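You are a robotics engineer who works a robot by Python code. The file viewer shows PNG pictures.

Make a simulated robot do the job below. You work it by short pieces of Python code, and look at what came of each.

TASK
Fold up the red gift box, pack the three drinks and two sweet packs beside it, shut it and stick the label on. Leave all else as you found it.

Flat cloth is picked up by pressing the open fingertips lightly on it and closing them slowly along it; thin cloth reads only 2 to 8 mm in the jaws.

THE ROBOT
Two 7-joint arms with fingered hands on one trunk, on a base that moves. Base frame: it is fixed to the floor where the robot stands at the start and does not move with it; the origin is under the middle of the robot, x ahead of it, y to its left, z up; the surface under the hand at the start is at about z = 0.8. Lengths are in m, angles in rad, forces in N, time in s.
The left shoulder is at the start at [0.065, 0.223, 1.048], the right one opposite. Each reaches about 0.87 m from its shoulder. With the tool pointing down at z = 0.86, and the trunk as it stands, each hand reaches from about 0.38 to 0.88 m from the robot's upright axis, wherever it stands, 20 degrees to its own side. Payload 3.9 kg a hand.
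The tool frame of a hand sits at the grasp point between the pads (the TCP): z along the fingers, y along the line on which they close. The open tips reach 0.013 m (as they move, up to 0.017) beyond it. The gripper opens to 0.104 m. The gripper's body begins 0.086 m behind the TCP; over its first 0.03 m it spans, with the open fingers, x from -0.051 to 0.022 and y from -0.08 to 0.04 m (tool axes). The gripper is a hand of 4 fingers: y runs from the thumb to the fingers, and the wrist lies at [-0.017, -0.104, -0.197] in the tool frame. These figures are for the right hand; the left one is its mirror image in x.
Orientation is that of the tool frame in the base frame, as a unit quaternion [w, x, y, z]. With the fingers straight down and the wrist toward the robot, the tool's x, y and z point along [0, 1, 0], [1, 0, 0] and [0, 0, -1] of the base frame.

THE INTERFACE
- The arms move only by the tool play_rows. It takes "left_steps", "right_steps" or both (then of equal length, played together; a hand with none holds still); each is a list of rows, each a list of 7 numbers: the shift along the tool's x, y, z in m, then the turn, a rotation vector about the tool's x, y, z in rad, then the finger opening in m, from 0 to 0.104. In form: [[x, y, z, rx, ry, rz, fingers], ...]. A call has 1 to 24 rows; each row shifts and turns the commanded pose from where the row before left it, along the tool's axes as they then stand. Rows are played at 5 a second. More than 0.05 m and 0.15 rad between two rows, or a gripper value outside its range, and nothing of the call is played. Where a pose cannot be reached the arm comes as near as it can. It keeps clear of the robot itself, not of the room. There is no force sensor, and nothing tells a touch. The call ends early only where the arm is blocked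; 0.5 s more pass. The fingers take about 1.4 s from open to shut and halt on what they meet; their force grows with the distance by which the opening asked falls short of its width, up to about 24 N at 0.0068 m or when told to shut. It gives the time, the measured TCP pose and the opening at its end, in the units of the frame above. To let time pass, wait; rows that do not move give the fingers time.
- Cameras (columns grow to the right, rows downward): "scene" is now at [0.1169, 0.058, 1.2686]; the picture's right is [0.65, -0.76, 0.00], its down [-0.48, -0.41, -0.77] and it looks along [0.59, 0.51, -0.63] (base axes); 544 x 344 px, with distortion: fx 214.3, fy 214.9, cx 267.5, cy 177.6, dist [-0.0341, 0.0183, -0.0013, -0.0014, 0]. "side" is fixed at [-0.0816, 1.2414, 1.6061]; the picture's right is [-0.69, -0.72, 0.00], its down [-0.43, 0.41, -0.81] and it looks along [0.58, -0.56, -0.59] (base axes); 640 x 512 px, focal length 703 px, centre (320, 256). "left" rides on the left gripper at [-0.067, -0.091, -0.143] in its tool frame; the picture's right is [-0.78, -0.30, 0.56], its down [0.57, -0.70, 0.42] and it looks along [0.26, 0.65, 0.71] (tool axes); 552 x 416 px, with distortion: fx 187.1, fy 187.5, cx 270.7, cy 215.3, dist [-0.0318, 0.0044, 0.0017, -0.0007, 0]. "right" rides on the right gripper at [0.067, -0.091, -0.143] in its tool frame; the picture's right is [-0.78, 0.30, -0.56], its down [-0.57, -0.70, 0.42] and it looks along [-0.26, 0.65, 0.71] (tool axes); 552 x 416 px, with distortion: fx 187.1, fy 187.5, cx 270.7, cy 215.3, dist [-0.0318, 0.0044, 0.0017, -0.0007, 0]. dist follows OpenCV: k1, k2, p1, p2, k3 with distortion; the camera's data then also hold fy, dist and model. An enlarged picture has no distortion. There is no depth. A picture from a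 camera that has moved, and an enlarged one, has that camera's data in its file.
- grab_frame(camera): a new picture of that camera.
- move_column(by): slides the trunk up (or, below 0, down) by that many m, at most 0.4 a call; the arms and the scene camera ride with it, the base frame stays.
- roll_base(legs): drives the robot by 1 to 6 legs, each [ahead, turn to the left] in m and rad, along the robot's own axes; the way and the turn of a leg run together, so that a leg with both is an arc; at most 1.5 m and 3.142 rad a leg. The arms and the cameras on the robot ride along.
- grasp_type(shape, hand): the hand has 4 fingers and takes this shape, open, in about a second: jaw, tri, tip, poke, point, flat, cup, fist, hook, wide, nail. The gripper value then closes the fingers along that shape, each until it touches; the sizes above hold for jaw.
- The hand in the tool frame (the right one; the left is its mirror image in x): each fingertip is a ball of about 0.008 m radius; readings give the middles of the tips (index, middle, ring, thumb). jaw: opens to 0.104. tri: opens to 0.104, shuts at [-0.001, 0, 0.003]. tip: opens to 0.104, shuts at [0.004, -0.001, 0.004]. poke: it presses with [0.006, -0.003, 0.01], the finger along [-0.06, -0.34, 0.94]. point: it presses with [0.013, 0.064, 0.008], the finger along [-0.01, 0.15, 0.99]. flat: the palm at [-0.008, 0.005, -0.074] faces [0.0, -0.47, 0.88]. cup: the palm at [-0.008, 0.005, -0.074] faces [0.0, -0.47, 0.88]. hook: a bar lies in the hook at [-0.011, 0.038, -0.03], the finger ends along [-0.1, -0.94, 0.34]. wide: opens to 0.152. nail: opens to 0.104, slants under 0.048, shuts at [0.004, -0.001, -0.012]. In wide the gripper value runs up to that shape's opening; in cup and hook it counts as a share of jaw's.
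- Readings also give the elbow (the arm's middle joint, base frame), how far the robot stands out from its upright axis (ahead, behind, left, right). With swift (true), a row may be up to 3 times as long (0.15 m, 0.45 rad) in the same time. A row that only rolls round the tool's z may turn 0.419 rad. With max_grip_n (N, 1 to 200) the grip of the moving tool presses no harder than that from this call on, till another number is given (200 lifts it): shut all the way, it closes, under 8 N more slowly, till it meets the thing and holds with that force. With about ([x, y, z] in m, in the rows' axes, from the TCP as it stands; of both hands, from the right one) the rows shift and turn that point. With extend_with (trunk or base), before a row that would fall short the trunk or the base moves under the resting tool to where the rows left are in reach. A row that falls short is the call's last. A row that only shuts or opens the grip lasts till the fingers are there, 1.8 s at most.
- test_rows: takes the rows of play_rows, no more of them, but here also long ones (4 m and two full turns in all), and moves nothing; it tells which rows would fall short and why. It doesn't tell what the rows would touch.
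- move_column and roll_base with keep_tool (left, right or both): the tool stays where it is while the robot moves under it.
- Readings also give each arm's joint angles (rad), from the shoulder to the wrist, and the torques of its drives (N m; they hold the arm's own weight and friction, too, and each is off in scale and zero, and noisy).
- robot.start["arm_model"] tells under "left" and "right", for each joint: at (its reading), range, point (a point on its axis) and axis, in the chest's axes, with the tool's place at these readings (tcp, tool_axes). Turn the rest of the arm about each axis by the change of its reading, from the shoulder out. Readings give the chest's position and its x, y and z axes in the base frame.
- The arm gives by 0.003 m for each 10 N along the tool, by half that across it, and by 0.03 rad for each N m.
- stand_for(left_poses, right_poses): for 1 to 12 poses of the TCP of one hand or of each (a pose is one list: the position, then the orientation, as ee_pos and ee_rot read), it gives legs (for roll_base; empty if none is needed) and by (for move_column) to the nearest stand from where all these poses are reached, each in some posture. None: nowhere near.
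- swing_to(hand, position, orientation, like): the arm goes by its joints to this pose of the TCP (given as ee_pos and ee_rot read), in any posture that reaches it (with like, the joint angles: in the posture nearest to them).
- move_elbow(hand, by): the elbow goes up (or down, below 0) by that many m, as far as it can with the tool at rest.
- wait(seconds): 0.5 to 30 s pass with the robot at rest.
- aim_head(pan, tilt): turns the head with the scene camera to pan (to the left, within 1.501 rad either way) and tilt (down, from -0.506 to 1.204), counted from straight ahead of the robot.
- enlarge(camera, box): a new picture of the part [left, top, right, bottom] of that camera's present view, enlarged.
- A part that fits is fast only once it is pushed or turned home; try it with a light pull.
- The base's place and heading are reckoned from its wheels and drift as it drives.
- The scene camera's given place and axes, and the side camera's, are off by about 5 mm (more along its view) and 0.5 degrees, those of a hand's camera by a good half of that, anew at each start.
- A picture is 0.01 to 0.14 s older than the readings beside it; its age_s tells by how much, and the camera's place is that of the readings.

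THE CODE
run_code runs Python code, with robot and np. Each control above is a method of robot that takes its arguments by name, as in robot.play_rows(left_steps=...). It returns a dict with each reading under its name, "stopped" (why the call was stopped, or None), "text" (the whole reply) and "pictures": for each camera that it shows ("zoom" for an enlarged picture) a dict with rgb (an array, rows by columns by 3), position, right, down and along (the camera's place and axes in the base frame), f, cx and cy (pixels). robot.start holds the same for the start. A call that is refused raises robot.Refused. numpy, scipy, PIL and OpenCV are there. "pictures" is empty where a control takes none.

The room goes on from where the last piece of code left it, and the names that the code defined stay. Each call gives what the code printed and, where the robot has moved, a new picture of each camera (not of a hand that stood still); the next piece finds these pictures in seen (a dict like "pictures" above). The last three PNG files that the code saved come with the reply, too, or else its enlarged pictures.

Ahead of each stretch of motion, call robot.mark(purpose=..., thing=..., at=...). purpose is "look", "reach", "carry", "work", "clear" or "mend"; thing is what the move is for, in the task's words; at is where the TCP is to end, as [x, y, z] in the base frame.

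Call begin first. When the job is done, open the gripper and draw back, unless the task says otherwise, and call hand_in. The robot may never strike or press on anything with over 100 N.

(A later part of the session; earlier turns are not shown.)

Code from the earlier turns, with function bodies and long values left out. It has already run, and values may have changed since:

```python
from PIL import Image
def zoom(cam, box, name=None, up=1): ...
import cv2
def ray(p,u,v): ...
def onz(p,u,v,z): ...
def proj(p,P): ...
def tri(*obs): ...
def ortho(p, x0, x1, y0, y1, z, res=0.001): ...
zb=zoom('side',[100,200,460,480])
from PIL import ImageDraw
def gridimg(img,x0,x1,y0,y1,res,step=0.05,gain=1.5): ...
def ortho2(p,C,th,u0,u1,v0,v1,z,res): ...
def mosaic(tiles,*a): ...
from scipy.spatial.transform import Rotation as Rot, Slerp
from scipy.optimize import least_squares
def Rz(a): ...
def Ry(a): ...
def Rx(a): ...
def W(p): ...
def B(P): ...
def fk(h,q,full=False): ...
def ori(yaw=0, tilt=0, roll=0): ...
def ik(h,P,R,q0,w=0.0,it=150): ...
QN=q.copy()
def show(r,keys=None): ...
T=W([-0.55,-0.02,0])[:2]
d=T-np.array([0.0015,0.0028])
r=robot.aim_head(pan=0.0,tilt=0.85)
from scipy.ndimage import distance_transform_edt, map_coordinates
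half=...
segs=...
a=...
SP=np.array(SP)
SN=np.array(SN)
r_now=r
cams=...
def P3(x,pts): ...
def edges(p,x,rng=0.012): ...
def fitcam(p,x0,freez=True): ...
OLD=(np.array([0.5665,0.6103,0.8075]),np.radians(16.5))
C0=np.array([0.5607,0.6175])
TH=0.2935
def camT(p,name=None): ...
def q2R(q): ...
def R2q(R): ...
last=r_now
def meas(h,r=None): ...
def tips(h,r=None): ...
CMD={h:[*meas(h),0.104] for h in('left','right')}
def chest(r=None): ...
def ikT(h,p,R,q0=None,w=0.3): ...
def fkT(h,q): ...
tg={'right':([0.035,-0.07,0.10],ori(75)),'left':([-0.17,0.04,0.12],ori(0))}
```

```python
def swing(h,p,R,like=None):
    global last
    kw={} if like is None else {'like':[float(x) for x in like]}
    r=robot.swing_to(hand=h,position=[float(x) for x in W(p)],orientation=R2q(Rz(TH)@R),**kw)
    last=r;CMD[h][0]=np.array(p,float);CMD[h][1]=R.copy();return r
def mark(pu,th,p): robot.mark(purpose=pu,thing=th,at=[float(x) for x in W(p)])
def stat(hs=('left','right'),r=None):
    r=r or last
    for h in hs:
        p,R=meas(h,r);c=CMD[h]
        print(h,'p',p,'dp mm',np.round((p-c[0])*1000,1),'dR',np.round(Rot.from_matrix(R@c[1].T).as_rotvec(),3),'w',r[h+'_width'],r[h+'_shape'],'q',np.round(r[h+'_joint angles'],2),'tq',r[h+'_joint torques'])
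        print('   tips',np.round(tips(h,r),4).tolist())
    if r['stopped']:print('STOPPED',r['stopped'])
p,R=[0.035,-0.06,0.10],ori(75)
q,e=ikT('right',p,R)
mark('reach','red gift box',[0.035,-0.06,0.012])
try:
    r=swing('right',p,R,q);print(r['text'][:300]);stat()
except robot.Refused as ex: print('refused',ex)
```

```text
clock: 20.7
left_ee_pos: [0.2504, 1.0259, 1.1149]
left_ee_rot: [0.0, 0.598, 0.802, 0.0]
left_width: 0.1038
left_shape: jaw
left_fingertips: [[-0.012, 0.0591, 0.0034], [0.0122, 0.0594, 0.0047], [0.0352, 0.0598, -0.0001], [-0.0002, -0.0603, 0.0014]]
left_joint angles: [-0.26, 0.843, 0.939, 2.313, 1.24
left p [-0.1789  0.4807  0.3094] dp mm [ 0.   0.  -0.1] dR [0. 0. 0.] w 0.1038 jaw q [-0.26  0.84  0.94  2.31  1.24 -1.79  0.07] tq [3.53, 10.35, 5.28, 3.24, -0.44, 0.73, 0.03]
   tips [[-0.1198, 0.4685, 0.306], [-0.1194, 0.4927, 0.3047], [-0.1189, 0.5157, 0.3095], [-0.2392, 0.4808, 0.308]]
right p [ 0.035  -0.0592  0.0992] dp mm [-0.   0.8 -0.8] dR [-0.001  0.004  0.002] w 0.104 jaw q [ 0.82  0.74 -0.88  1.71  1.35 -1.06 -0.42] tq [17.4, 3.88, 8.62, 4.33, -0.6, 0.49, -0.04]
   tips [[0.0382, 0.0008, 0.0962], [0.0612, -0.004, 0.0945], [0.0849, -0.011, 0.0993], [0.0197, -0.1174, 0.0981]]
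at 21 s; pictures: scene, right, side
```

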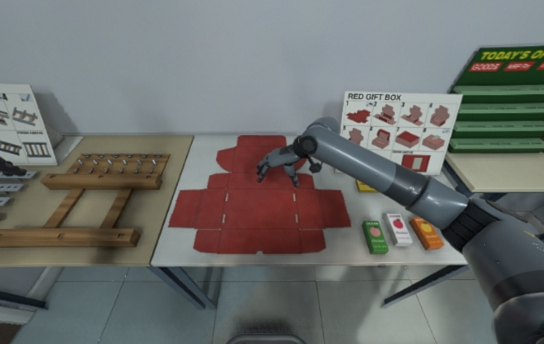

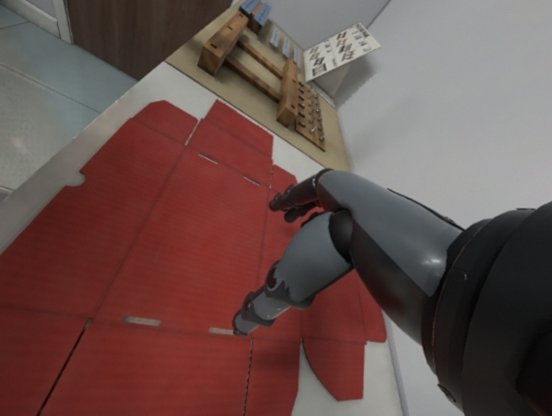

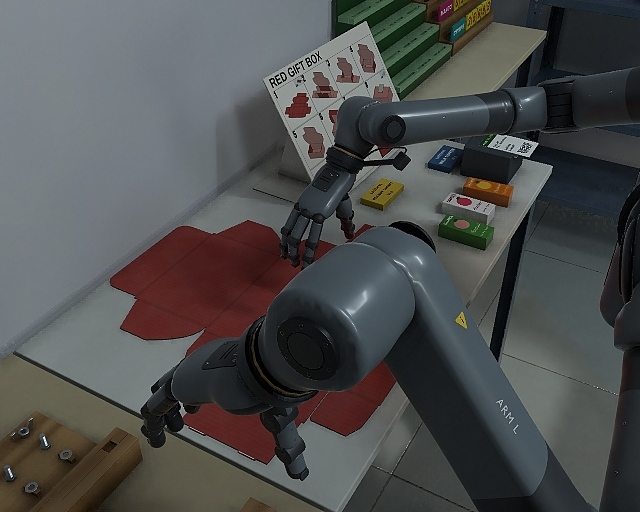

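```python
def seg(a,b,n=None,v=0.04,wv=0.13):
    p0,Ra,w0=a;p1,Rb,w1=b;p0=np.array(p0,float);p1=np.array(p1,float)
    rv=Rot.from_matrix(Ra.T@Rb).as_rotvec()
    n=n or max(1,int(np.ceil(max(np.linalg.norm(p1-p0)/v,np.linalg.norm(rv)/wv))))
    return [(p0+(p1-p0)*k/n,Ra@Rot.from_rotvec(rv*k/n).as_matrix(),w0+(w1-w0)*k/n) for k in range(1,n+1)]
def way(h,*wps,start=None):
    cur=tuple(start or CMD[h]);out=[]
    for wp in wps:
        p=cur[0] if wp[0] is None else np.array(wp[0],float);R=cur[1] if wp[1] is None else wp[1];w=cur[2] if wp[2] is None else wp[2]
        out+=seg(cur,(p,R,w),wp[3] if len(wp)>3 else None);cur=out[-1]
    return out
def torows(h,ps):
    p,R,w=CMD[h];rows=[]
    for p1,R1,w1 in ps:
        rows.append([float(x) for x in(*(R.T@(p1-p)),*Rot.from_matrix(R.T@R1).as_rotvec(),np.clip(w1,0,0.152))]);p,R=p1,R1
    return rows
LOG=[]
def play(left=None,right=None,**kw):
    global last
    P={'left':left,'right':right};P={h:list(v) for h,v in P.items() if v}
    n=max(len(v) for v in P.values())
    for h in P:P[h]+=[P[h][-1]]*(n-len(P[h]))
    for i in range(0,n,24):
        r=robot.play_rows(**{h+'_steps':torows(h,v[i:i+24]) for h,v in P.items()},**kw);last=r;LOG.append(r)
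        for h,v in P.items():CMD[h]=list(v[min(i+23,n-1)])
        if r['stopped']:
            print('STOPPED',r['stopped'],r['text'][:600]);break
    return r
def test(left=None,right=None):
    P={h:v for h,v in(('left',left),('right',right)) if v}
    for h,v in P.items():
        if len(v)>24:v=[v[int(round(i))] for i in np.linspace(0,len(v)-1,24)]
        print(h,robot.test_rows(**{h+'_steps':torows(h,v)})['text'][:500])
L=way('left',([-0.17,0.2,0.16],ori(-12),0.07,9),([-0.17,0.045,0.05],ori(-15),0.046,7))
Rr=way('right',([0.03,-0.075,0.03],ori(75),0.04,16))
test(L,Rr)
mark('reach','red gift box front wall',[-0.17,0.045,0.05])
last=robot.grasp_type(shape='nail',hand='left');stat(['left'])
r=play(L,Rr);stat()
```

```text
left left hand would fall short: row 3, 4, 5, 6, 7, 8, 9, 10, 11, 12, 13, 14, 15, 16 (row 3: joint 4 at its end (1 is at the shoulder); short by 0.02 m and 0.017 rad; another posture of the arm reaches the last pose; with extend_with the robot looks for a place from which the rows are in reach)
left fingertips at the last pose, as now bent (base frame): [[0.445, 0.601, 0.854], [0.445, 0.624, 0.853], [0.444, 0.648, 0.857], [0.325, 0.61, 0.856]]
right every row is in reach
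right fingertips at the last pose, as now bent (base frame): [[0.597, 0.613, 0.832], [0.62, 0.614, 0.831], [0.644, 0.615, 0.835], [0.612, 0.494, 0.834]]
left p [-0.179   0.4806  0.3096] dp mm [-0.1 -0.1  0.1] dR [0.    0.    0.002] w 0.0983 nail q [-0.26  0.84  0.94  2.31  1.24 -1.79  0.07] tq [3.78, 10.49, 5.17, 2.9, -0.48, 0.75, 0.01]
   tips [[-0.1214, 0.4684, 0.3071], [-0.1822, 0.4914, 0.352], [-0.186, 0.5108, 0.3591], [-0.2393, 0.4806, 0.3082]]
left p [-0.1755  0.4045  0.2702] dp mm [ -5.5 359.5 220.2] dR [-0.002  0.004  0.202] w 0.0955 nail q [-1.15  1.19  1.17  2.51  1.46 -1.03  0.32] tq [0.4, 4.2, 7.56, -0.1, -0.77, 0.77, 0.06]
   tips [[-0.1234, 0.3896, 0.2642], [-0.1796, 0.4158, 0.3163], [-0.1814, 0.4357, 0.3242], [-0.2307, 0.4076, 0.2666]]
right p [ 0.0339 -0.0634  0.0868] dp mm [ 3.9 11.6 56.8] dR [-0.001  0.002  0.002] w 0.0932 jaw q [ 0.8   0.74 -0.88  1.71  1.34 -1.05 -0.43] tq [16.18, 4.0, 8.48, 3.99, -0.49, 0.65, 0.05]
   tips [[0.0357, -0.013, 0.082], [0.0585, -0.0148, 0.0833], [0.0796, -0.02, 0.0863], [0.0192, -0.1166, 0.0841]]
at 23 s; pictures: scene, right, left, side
```

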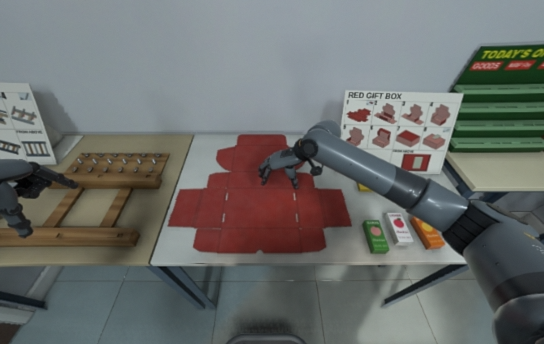

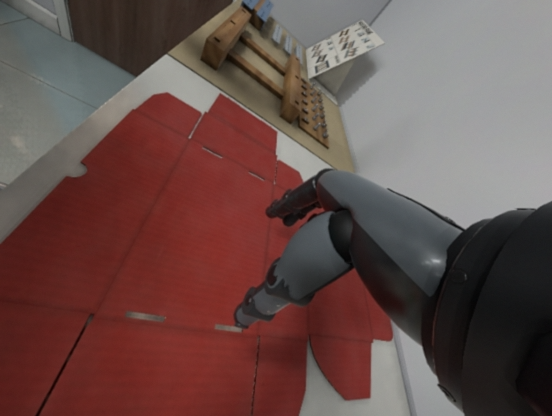

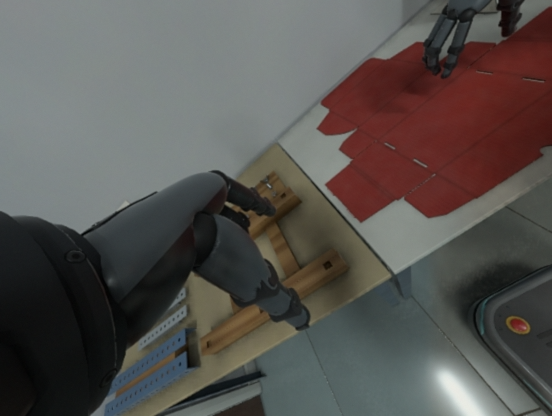

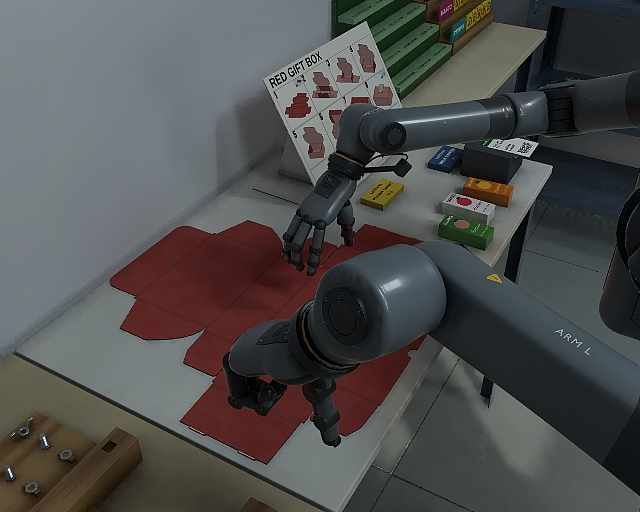

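```python
print(r['text'][-900:]);print(r.keys())
CMD['right']=list(Rr[2]);CMD['left']=[*meas('left'),L[2][2]]
stat()
p,R=np.array([-0.17,0.06,0.09]),ori(-15)
q,e=ikT('left',p,R,np.array([-0.1,0.55,-0.8,2.2,-0.1,-1.3,0.7]),0.05);print(q,e)
q0=np.array(last['left_joint angles'])
for s in np.linspace(0,1,9):
    P,R_,pts=fkT('left',q0+(q-q0)*s);print('  ',np.round(P,3),np.round(R_[:,2],2),'elb',np.round(pts[3],2),'wr',np.round(pts[5],2))
```

```text
its end (1 is at the shoulder); short by 0.021 m and 0.017 rad)
right_ee_pos: [0.6115, 0.5666, 0.8923]
right_ee_rot: [-0.001, -0.017, 1.0, -0.001]
right_width: 0.0932
right_shape: jaw
right_fingertips: [[0.0112, 0.0492, 0.0047], [-0.0113, 0.0533, 0.0034], [-0.033, 0.0537, 0.0003], [0.0006, -0.0552, 0.0028]]
right_joint angles: [0.803, 0.745, -0.881, 1.709, 1.34, -1.051, -0.429]
right_joint torques: [16.18, 4.0, 8.48, 3.99, -0.49, 0.65, 0.05]
right_elbow: [0.4369, 0.1682, 1.0926]
left joints allow a turn about the tool's z of: [3.491, 0.0]
right joints allow a turn about the tool's z of: [2.269, -2.618]
trunk travel left (down, up): [-0.68, 0.26]
robot x, y, heading: [0.0514, 0.4437, 0.287]
stands out: [0.634, 0.235, 0.537, 0.448]
chest position: [0.0509, 0.4419, 1.2219]
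chest axes: [[0.958, 0.2869, 0.0003], [-0.2869, 0.958, -0.0005], [-0.0004, 0.0004, 1.0]]
head pan, tilt: [0.002, 0.85]
dict_keys(['stopped', 'text', 'clock', 'left_ee_pos', 'left_ee_rot', 'left_width', 'left_shape', 'left_fingertips', 'left_joint angles', 'left_joint torques', 'left_elbow', 'left hand out of reach, approached as far as the arm can', 'right_ee_pos', 'right_ee_rot', 'right_width', 'right_shape', 'right_fingertips', 'right_joint angles', 'right_joint torques', 'right_elbow', "left joints allow a turn about the tool's z of", "right joints allow a turn about the tool's z of", 'trunk travel left (down, up)', 'robot x, y, heading', 'stands out', 'chest position', 'chest axes', 'head pan, tilt', 'pictures'])
left p [-0.1755  0.4045  0.2702] dp mm [0. 0. 0.] dR [0. 0. 0.] w 0.0955 nail q [-1.15  1.19  1.17  2.51  1.46 -1.03  0.32] tq [0.4, 4.2, 7.56, -0.1, -0.77, 0.77, 0.06]
   tips [[-0.1234, 0.3896, 0.2642], [-0.1796, 0.4158, 0.3163], [-0.1814, 0.4357, 0.3242], [-0.2307, 0.4076, 0.2666]]
right p [ 0.0339 -0.0634  0.0868] dp mm [-0.2 -0.6 -0.1] dR [-0.001  0.002  0.002] w 0.0932 jaw q [ 0.8   0.74 -0.88  1.71  1.34 -1.05 -0.43] tq [16.18, 4.0, 8.48, 3.99, -0.49, 0.65, 0.05]
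   tips [[0.0357, -0.013, 0.082], [0.0585, -0.0148, 0.0833], [0.0796, -0.02, 0.0863], [0.0192, -0.1166, 0.0841]]
[-0.186   0.4796 -0.8024  2.4835 -0.1718 -1.4699  0.6024] 3.621051049958788e-16
   [-0.175  0.405  0.27 ] [-0. -0. -1.] elb [-0.63  0.45  0.43] wr [-0.28  0.43  0.47]
   [-0.188  0.421  0.219] [-0.05 -0.   -1.  ] elb [-0.63  0.45  0.39] wr [-0.28  0.44  0.42]
   [-0.197  0.415  0.167] [-0.1  -0.01 -0.99] elb [-0.63  0.44  0.35] wr [-0.28  0.43  0.37]
   [-0.198  0.389  0.12 ] [-0.14 -0.02 -0.99] elb [-0.62  0.42  0.3 ] wr [-0.27  0.4   0.33]
   [-0.193  0.344  0.083] [-0.17 -0.03 -0.98] elb [-0.61  0.41  0.26] wr [-0.26  0.36  0.29]
   [-0.184  0.284  0.059] [-0.18 -0.03 -0.98] elb [-0.59  0.39  0.23] wr [-0.25  0.31  0.27]
   [-0.174  0.213  0.052] [-0.15 -0.02 -0.99] elb [-0.56  0.37  0.2 ] wr [-0.25  0.24  0.26]
   [-0.167  0.137  0.063] [-0.09 -0.   -1.  ] elb [-0.54  0.34  0.17] wr [-0.25  0.17  0.27]
   [-0.17  0.06  0.09] [-0.  0. -1.] elb [-0.5   0.32  0.15] wr [-0.27  0.1   0.29]
at 23 s; pictures: none, as the robot has not moved
```

```python
def play(left=None,right=None,check=True,**kw):
    global last
    P={'left':left,'right':right};P={h:list(v) for h,v in P.items() if v}
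    n=max(len(v) for v in P.values())
    for h in P:P[h]+=[P[h][-1]]*(n-len(P[h]))
    for i in range(0,n,24):
        a={h+'_steps':torows(h,v[i:i+24]) for h,v in P.items()}
        if check:
            t=robot.test_rows(**a)['text']
            if 'short' in t: raise RuntimeError('test: '+t[:700])
        r=robot.play_rows(**a,**kw);last=r;LOG.append(r)
        for h,v in P.items():CMD[h]=list(v[min(i+23,n-1)])
        bad=[k for k in r if 'out of reach' in k]
        if r['stopped'] or bad:
            stat(list(P));raise RuntimeError('STOPPED %s %s'%(r['stopped'],[(k,r[k]) for k in bad]))
    return r
p,R=np.array([-0.155,0.06,0.085]),ori(-15)
q,e=ikT('left',p,R,np.array([-0.1,0.55,-0.8,2.2,-0.1,-1.3,0.7]),0.05);print(q)
r=swing('left',p,R,q);stat()
L=way('left',([-0.155,0.05,0.035],None,0.044,6))
Rr=way('right',([0.03,-0.075,0.024],ori(75),0.04,6))
r=play(L,Rr);stat()
```

```text
[-0.139   0.4896 -0.7831  2.4431 -0.1267 -1.457   0.6182]
left p [-0.1558  0.0593  0.0848] dp mm [-0.8 -0.7 -0.2] dR [0.002 0.001 0.005] w 0.0955 nail q [-0.14  0.49 -0.78  2.44 -0.13 -1.46  0.62] tq [4.32, 0.4, 2.34, 7.61, -0.87, 0.7, 0.02]
   tips [[-0.1076, 0.0346, 0.0788], [-0.1577, 0.0711, 0.1309], [-0.1556, 0.0909, 0.139], [-0.2093, 0.0732, 0.0811]]
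right p [ 0.0338 -0.0637  0.0865] dp mm [-0.2 -0.9 -0.4] dR [-0.001  0.002  0.004] w 0.0932 jaw q [ 0.8   0.75 -0.88  1.71  1.34 -1.05 -0.43] tq [16.14, 4.31, 8.26, 4.4, -0.45, 0.61, -0.1]
   tips [[0.0355, -0.0133, 0.0817], [0.0583, -0.015, 0.083], [0.0794, -0.0202, 0.086], [0.0192, -0.1169, 0.0838]]
left p [-0.1566  0.0515  0.0355] dp mm [-1.6  1.5  0.5] dR [0.001 0.003 0.005] w 0.0441 nail q [-0.18  0.49 -0.83  2.32 -0.19 -1.31  0.66] tq [4.03, 0.28, 2.1, 7.79, -0.92, 0.68, 0.02]
   tips [[-0.1326, 0.0349, 0.0459], [-0.1584, 0.0634, 0.0816], [-0.1563, 0.0832, 0.0896], [-0.1871, 0.0587, 0.048]]
right p [ 0.0286 -0.0753  0.0246] dp mm [-1.4 -0.3  0.6] dR [0.001 0.002 0.004] w 0.0438 jaw q [ 0.73  0.71 -0.92  1.63  1.31 -0.96 -0.52] tq [15.43, 4.82, 7.96, 4.62, -0.5, 0.53, 0.01]
   tips [[0.0276, -0.0451, 0.0204], [0.0472, -0.0482, 0.0201], [0.0674, -0.0552, 0.0248], [0.0213, -0.1053, 0.0218]]
at 28 s; pictures: scene, right, left, side
```

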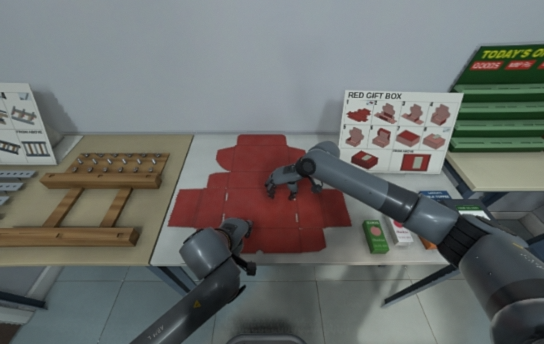

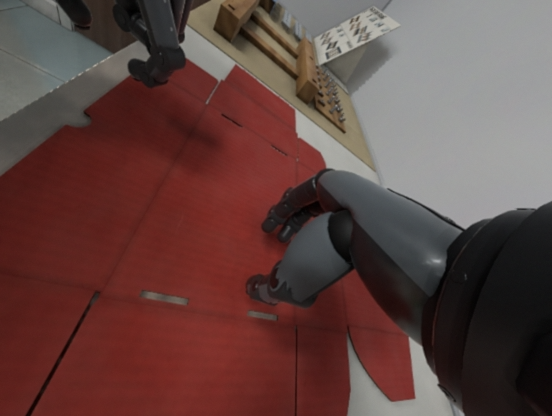

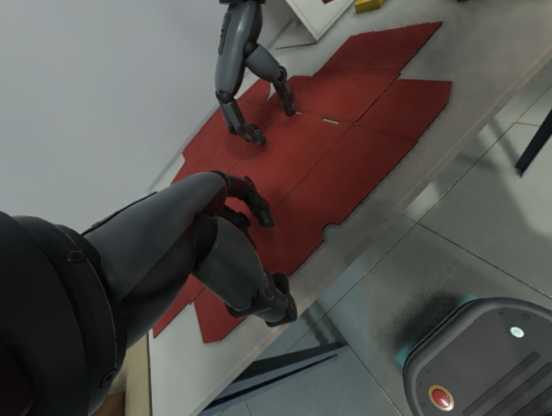

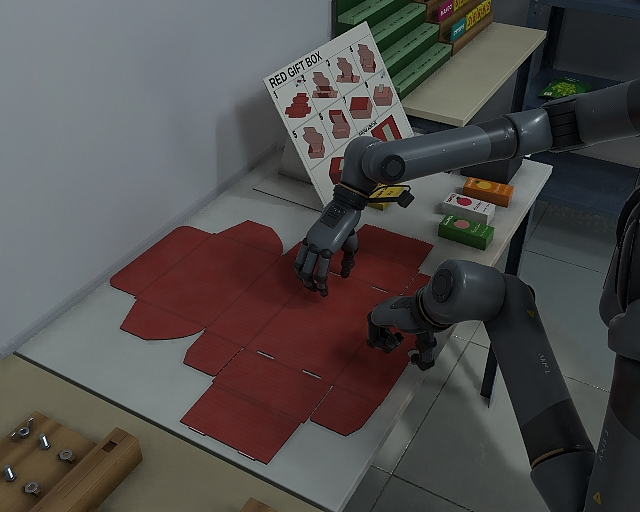

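```python
def bright(p,name,up=1.6,g=0.6,pts=None,lines=None):
    a=(255*(p['rgb']/255.)**g).astype(np.uint8);im=Image.fromarray(a);im=im.resize((int(im.width*up),int(im.height*up)),Image.LANCZOS)
    d=ImageDraw.Draw(im);pt=camT(p)
    if pts is not None:
        for u,v in proj(pt,pts)*up: d.ellipse([u-3,v-3,u+3,v+3],fill=(0,255,0))
    for l in lines or []:
        d.line([tuple(x) for x in proj(pt,l)*up],fill=(0,255,255))
    im.save(name);return pt
def look(cam,P,size,name,up=1.6,g=0.6,pts=None,lines=None):
    f=camT(robot.grab_frame(camera=cam)['pictures'][cam]);u,v=proj(f,P)[0];H,Wd=f['rgb'].shape[:2]
    dist=np.linalg.norm(np.array(P)-f['position']);cs=((np.array(P)-f['position'])@f['along'])/dist
    hw=min(max(size/2*f['f']/dist/cs**1.5,Wd/12),Wd/2);hh=hw*H/Wd
    u=np.clip(u,hw,Wd-hw);v=np.clip(v,hh,H-hh)
    p=zoom(cam,[int(u-hw),int(v-hh),int(u+hw),int(v+hh)])
    return bright(p,name,up,g,pts,lines)
tl=tips('left');print(last['left_fingertips'])
a=look('side',tl[3],0.12,'z1.png',pts=tl)
b=look('left',tl[3],0.06,'z2.png',pts=tl)
c=look('right',tl[0],0.1,'z3.png',pts=tl)
```

```text
[[-0.01, 0.0274, -0.0105], [0.011, -0.0049, -0.0461], [0.0307, -0.0079, -0.0541], [-0.0008, -0.0314, -0.0124]]
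at 28 s; pictures: z1.png, z2.png, z3.png
```

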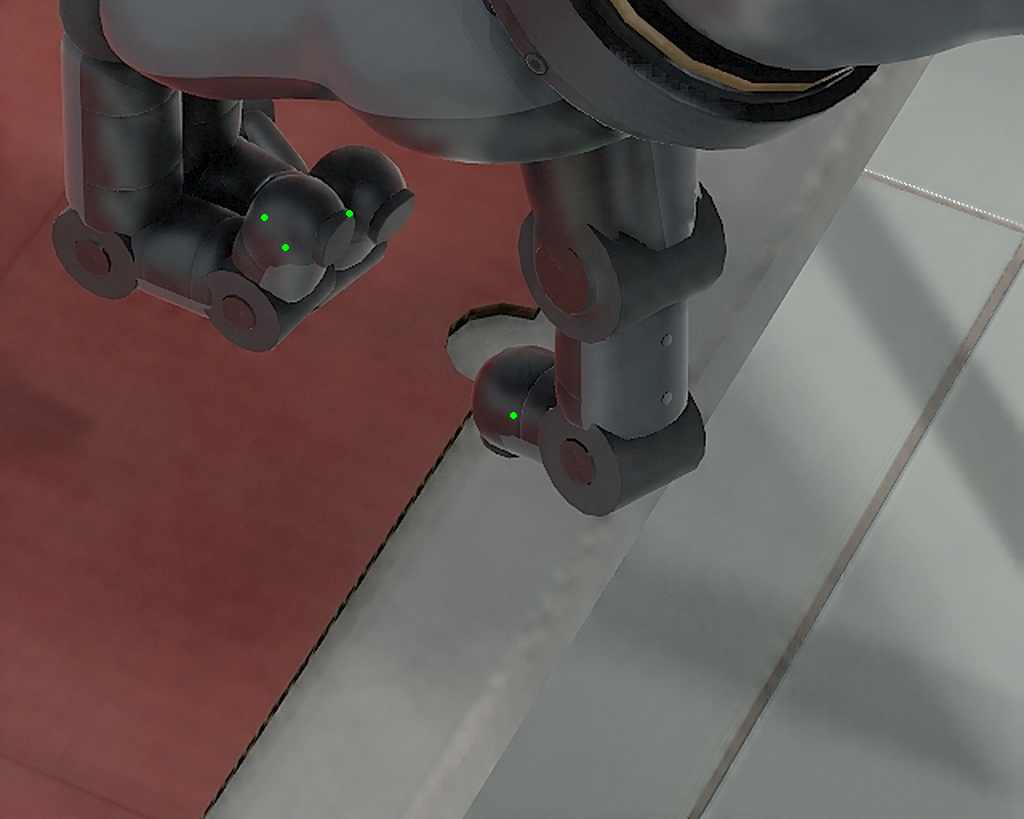

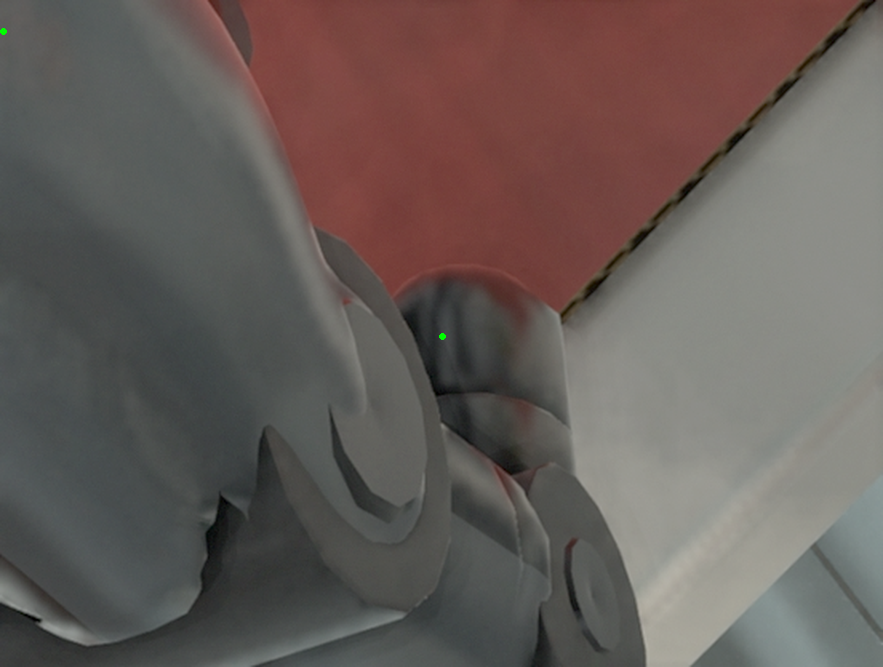

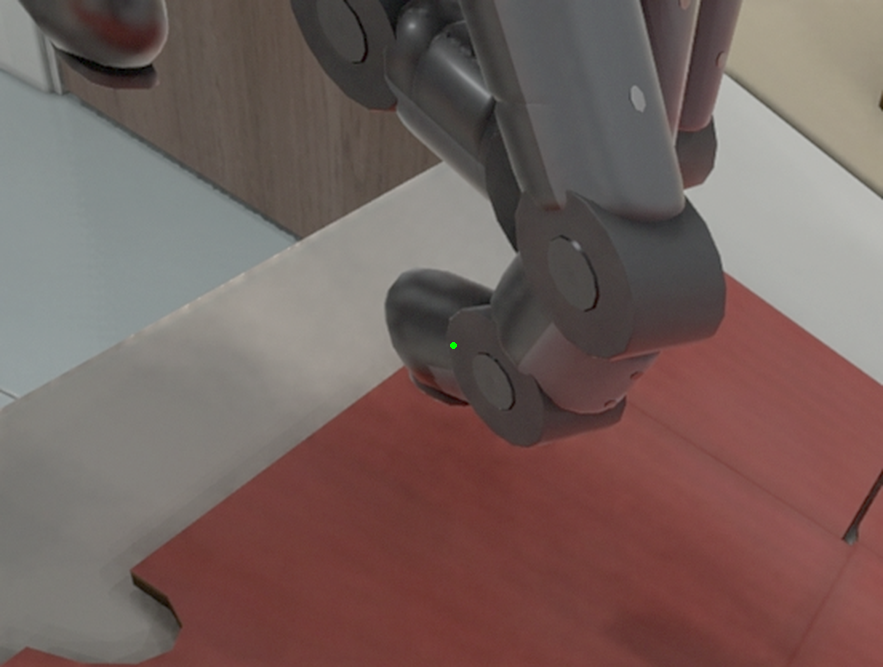

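```python
c=bright(zoom('right',[40,0,132,69]),'z1.png',pts=tl)
print(c['position'])
for k,bx in(('right',[0,60,552,416]),('left',[130,0,470,350])):
    p=zoom(k,bx)
    try: x=fitcam(p,[C0[0],C0[1],0.808,TH]);print(k,x,B(x[0][:3]))
    except Exception as e:print(k,e)
tr=tips('right')
look('left',tr.mean(0),0.14,'z2.png',pts=tr);look('side',tr.mean(0),0.14,'z3.png',pts=tr)
```

```text
[-0.0583 -0.1447  0.1677]
right (array([0.5632, 0.6132, 0.805 , 0.2982]), 50, np.float64(0.0007453565077490382)) [ 0.0011 -0.0048 -0.0005]
left (array([0.5571, 0.6157, 0.8042, 0.2945]), 87, np.float64(0.0008162472699436982)) [-0.0039 -0.0007 -0.0013]
at 28 s; pictures: z1.png, z2.png, z3.png
```

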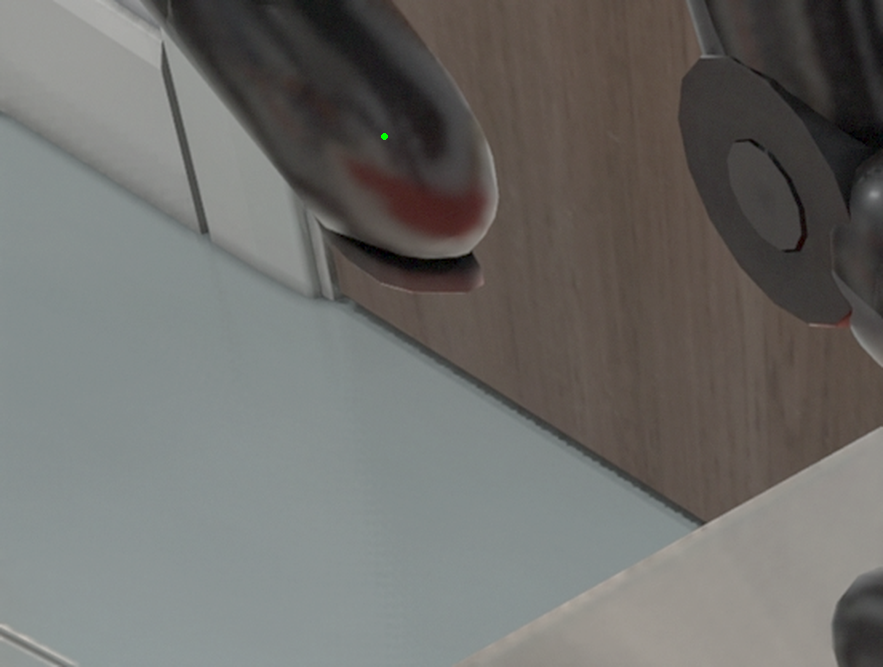

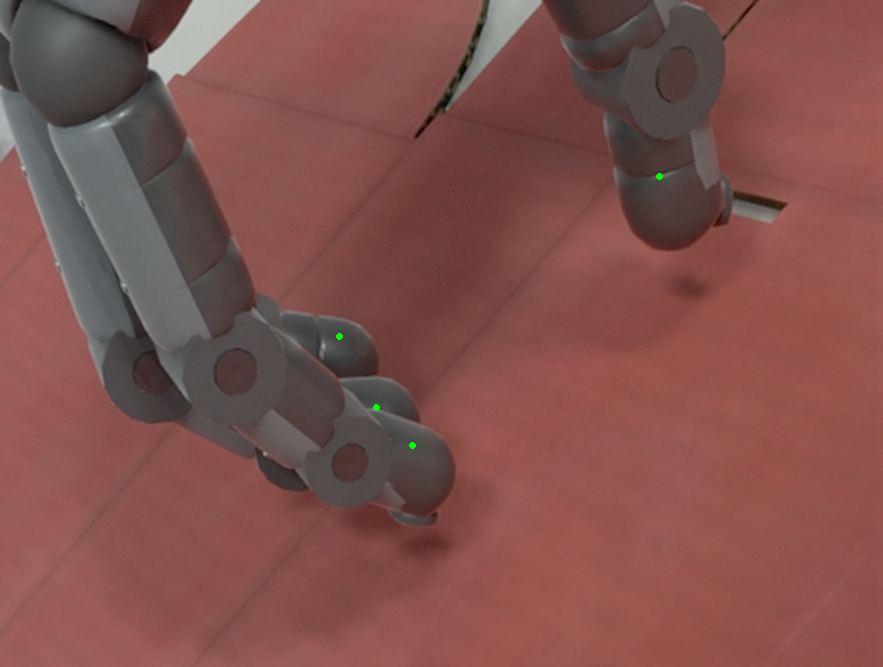

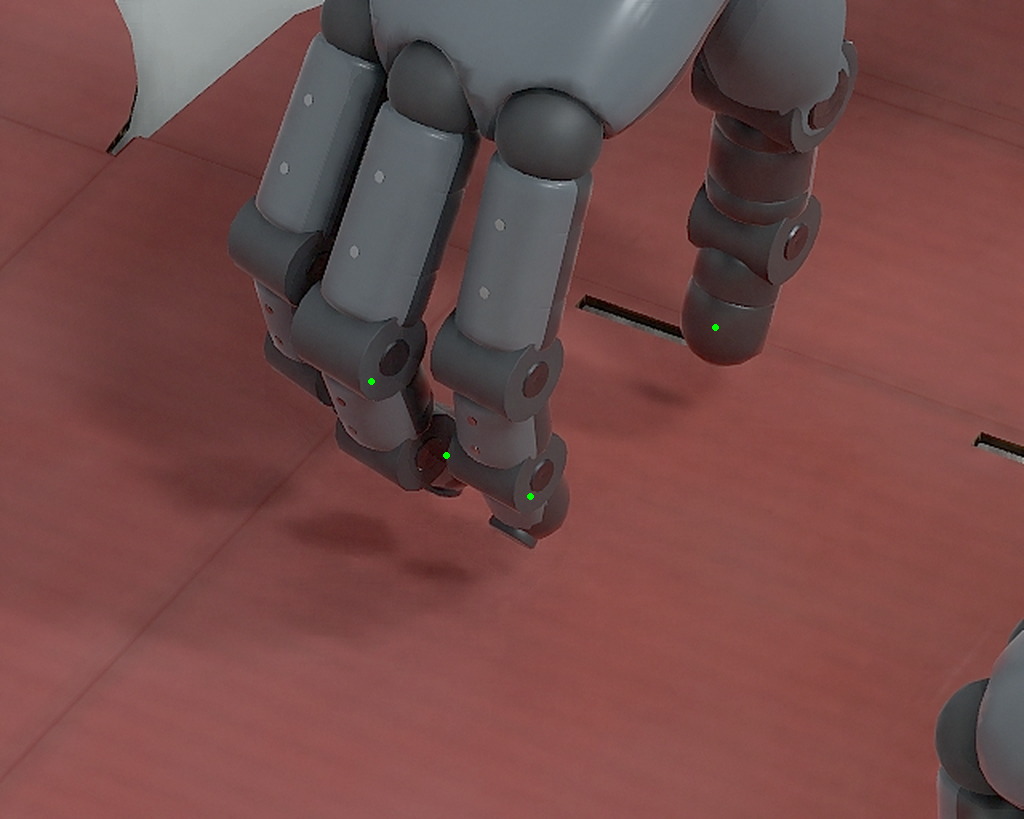

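```python
def planeview(pt,O,ex,ey,w,h,res,name,g=0.6,step=0.01):
    xs=np.arange(-w/2,w/2,res);ys=np.arange(h/2,-h/2,-res);X,Y=np.meshgrid(xs,ys)
    P=np.array(O)+X.reshape(-1,1)*np.array(ex)+Y.reshape(-1,1)*np.array(ey)
    uv=proj(pt,P).astype(np.float32)
    o=cv2.remap(pt['rgb'],uv[:,0].reshape(X.shape),uv[:,1].reshape(X.shape),cv2.INTER_CUBIC)
    im=Image.fromarray((255*(o/255.)**g).astype(np.uint8));d=ImageDraw.Draw(im,'RGBA')
    for x in np.arange(-np.floor(w/2/step)*step,w/2,step):
        c=(x+w/2)/res;d.line([(c,0),(c,im.height)],fill=(255,255,0,80));d.text((c+2,2),'%.0f'%(x*1000),fill=(255,255,0,255))
    for y in np.arange(-np.floor(h/2/step)*step,h/2,step):
        c=(h/2-y)/res;d.line([(0,c),(im.width,c)],fill=(255,255,0,80));d.text((2,c+2),'%.0f'%(y*1000),fill=(255,255,0,255))
    im.save(name)
p,R=meas('left')
planeview(camT(zoom('right',[40,0,200,120])),tl[3]+0.025*R[:,1],R[:,1],-R[:,2],0.11,0.06,0.0001,'z1.png')
planeview(a,tl[3]+0.009*R[:,0],R[:,1],-R[:,2],0.08,0.08,0.0001,'z2.png')
```

```text
at 28 s; pictures: z1.png, z2.png
```

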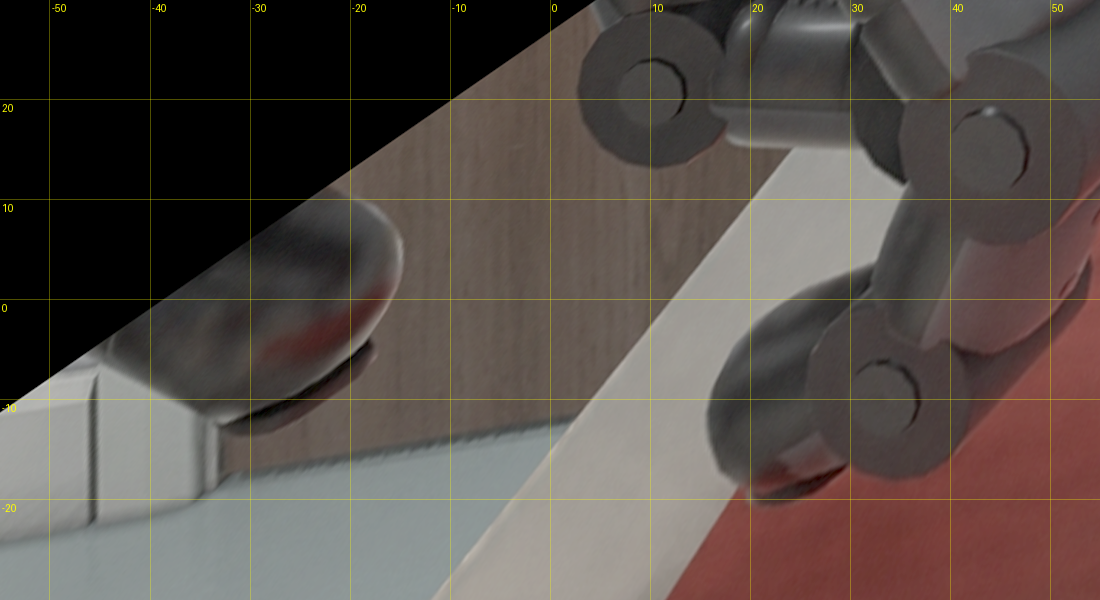

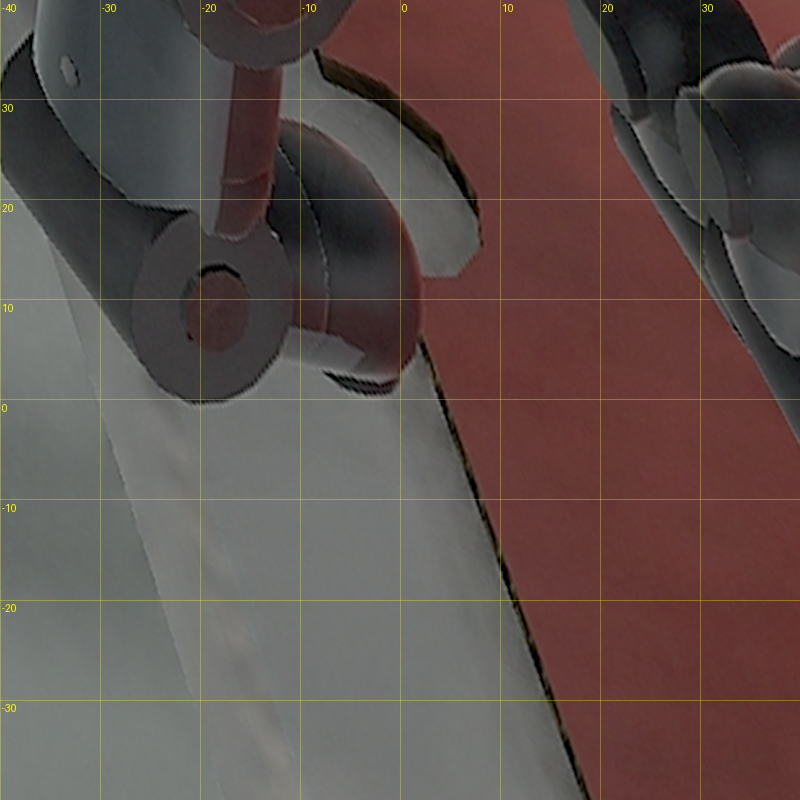

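```python
def at(pt,tgt,R): return np.array(tgt,float)-R@np.array(pt,float)
THL=np.array([-0.0008,-0.0314,-0.0124])
Rl=ori(-15,7)
mark('reach','red gift box front wall',at(THL,[-0.181,0.045,0.011],Rl))
L=way('left',(at(THL,[-0.181,0.045,0.02],Rl),Rl,None,3),(at(THL,[-0.181,0.045,0.011],Rl),Rl,None,3))
Rr=way('right',([0.03,-0.075,0.013],None,None,6))
r=play(L,Rr);stat();print(last['left_fingertips'],last['right_fingertips'])
tl=tips('left');tr=tips('right')
look('side',tl[3],0.12,'z1.png',pts=tl);look('right',tl[3],0.07,'z2.png',pts=tl);look('left',tr.mean(0),0.14,'z3.png',pts=tr);
```

```text
left p [-0.1488  0.0375  0.0034] dp mm [0.4 0.1 0.9] dR [ 0.003 -0.003 -0.005] w 0.0434 nail q [-0.25  0.49 -0.87  2.2  -0.37 -1.06  0.74] tq [3.54, -0.06, 1.47, 7.99, -1.06, 0.7, 0.06]
   tips [[-0.126, 0.021, 0.018], [-0.1562, 0.0507, 0.0486], [-0.1549, 0.0707, 0.0562], [-0.1806, 0.0449, 0.0127]]
right p [ 0.029  -0.0746  0.0132] dp mm [-1.   0.4  0.2] dR [-0.001  0.002  0.004] w 0.0403 jaw q [ 0.72  0.7  -0.93  1.6   1.31 -0.95 -0.54] tq [15.78, 3.28, 8.2, 5.14, -0.44, 0.52, -0.07]
   tips [[0.0272, -0.0451, 0.0095], [0.0471, -0.0508, 0.0085], [0.0671, -0.0559, 0.0131], [0.021, -0.1024, 0.0102]]
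[[-0.0098, 0.028, -0.0112], [0.011, -0.0049, -0.0461], [0.0307, -0.0079, -0.0541], [-0.0011, -0.0312, -0.0133]] [[0.0092, 0.0281, 0.0037], [-0.0115, 0.0276, 0.0046], [-0.0321, 0.0278, 0.0], [0.0006, -0.0289, 0.0031]]
at 30 s; pictures: scene, right, left, side, z1.png, z2.png, z3.png
```

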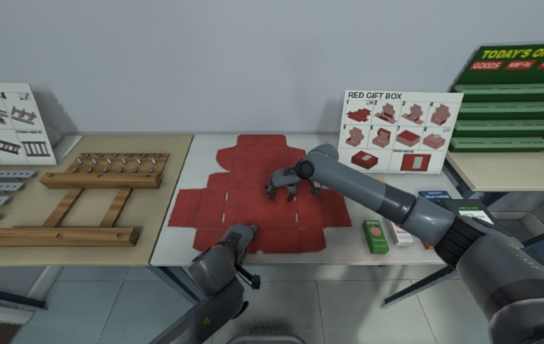

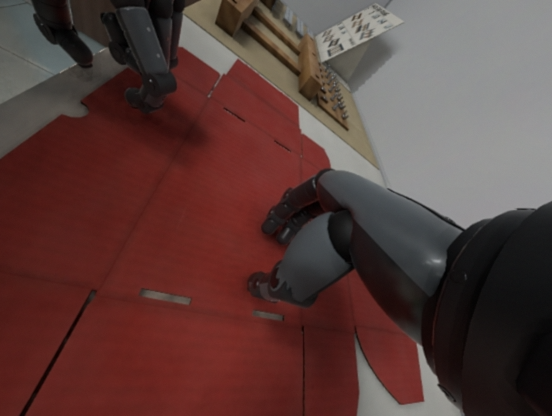

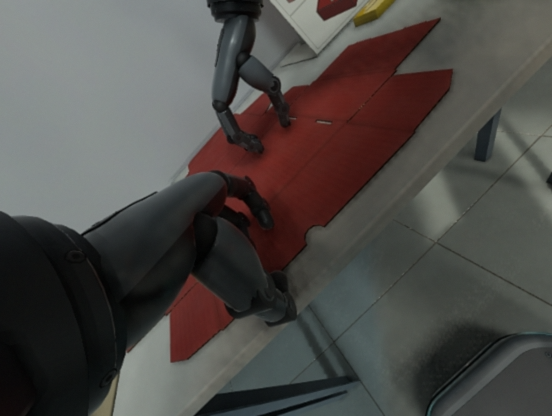

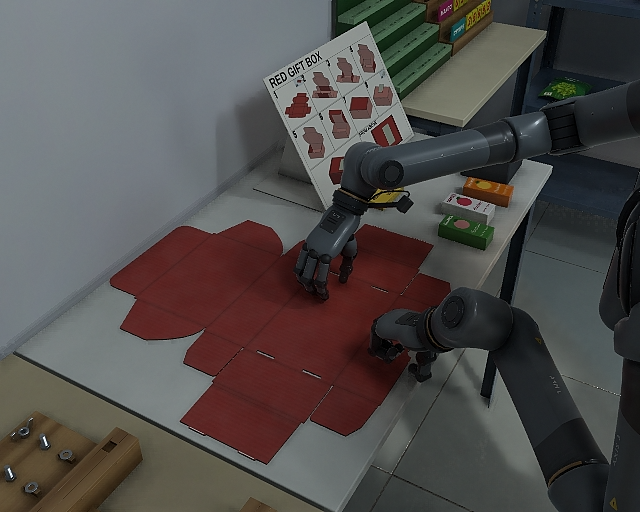

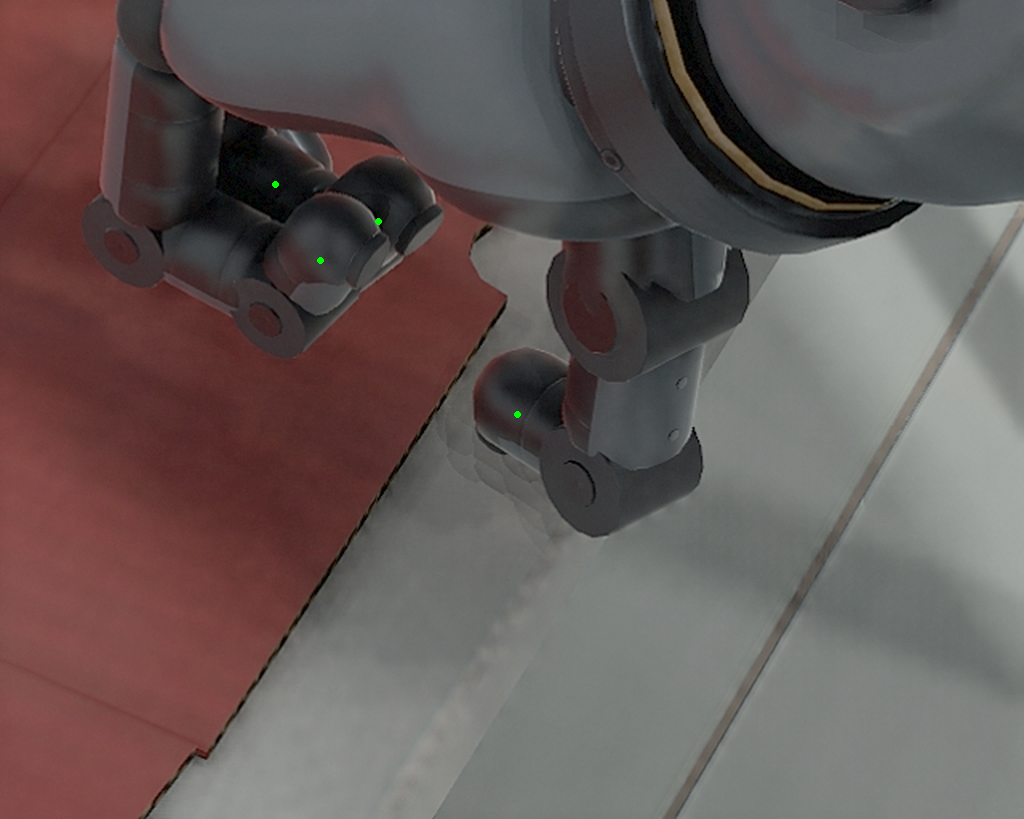

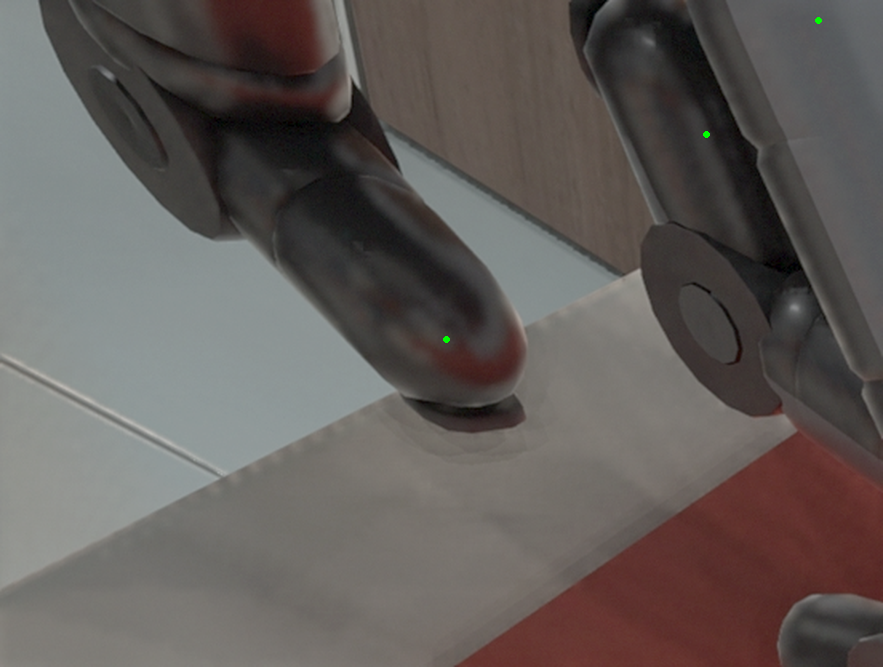

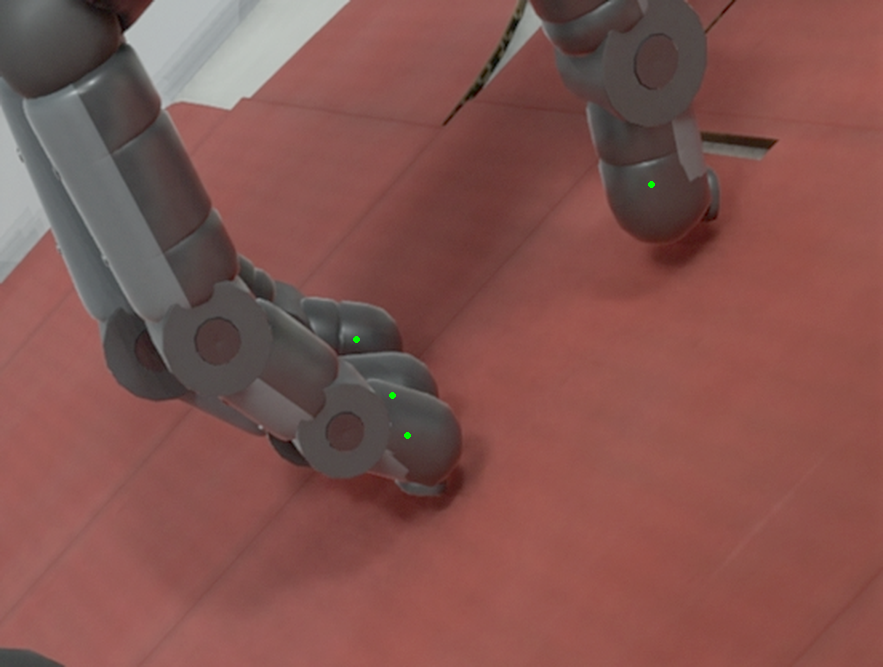

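```python
L=way('left',(at(THL,[-0.179,0.045,0.0055],Rl),Rl,None,3))
Rr=way('right',([0.03,-0.075,0.008],None,None,3))
r=play(L,Rr);stat();print(last['left_fingertips'],last['right_fingertips'])
tl=tips('left');tr=tips('right')
look('right',tl[3],0.07,'z2.png',pts=tl);look('left',tr.mean(0),0.14,'z3.png',pts=tr);
```

```text
left p [-0.1474  0.037  -0.0027] dp mm [-0.2 -0.3  0.3] dR [ 0.003 -0.003 -0.003] w 0.0434 nail q [-0.24  0.49 -0.86  2.17 -0.37 -1.04  0.75] tq [4.09, -0.82, 1.76, 7.99, -0.99, 0.71, 0.07]
   tips [[-0.1245, 0.0206, 0.0119], [-0.1548, 0.0502, 0.0425], [-0.1535, 0.0703, 0.0501], [-0.1792, 0.0445, 0.0066]]
right p [ 0.0309 -0.0753  0.0096] dp mm [ 0.9 -0.3  1.6] dR [-0.001  0.002  0.002] w 0.0402 jaw q [ 0.72  0.69 -0.93  1.58  1.31 -0.95 -0.55] tq [14.24, 4.12, 6.91, 4.11, -0.52, 0.35, 0.01]
   tips [[0.0292, -0.0473, 0.0061], [0.0491, -0.0516, 0.0049], [0.0691, -0.0566, 0.0095], [0.0229, -0.1031, 0.0066]]
[[-0.0098, 0.028, -0.0112], [0.011, -0.0049, -0.0461], [0.0307, -0.0079, -0.0541], [-0.0011, -0.0312, -0.0133]] [[0.0089, 0.0266, 0.0035], [-0.0115, 0.0276, 0.0046], [-0.0321, 0.0278, 0.0], [0.0006, -0.0289, 0.0031]]
at 31 s; pictures: scene, left, side, z2.png, z3.png
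```

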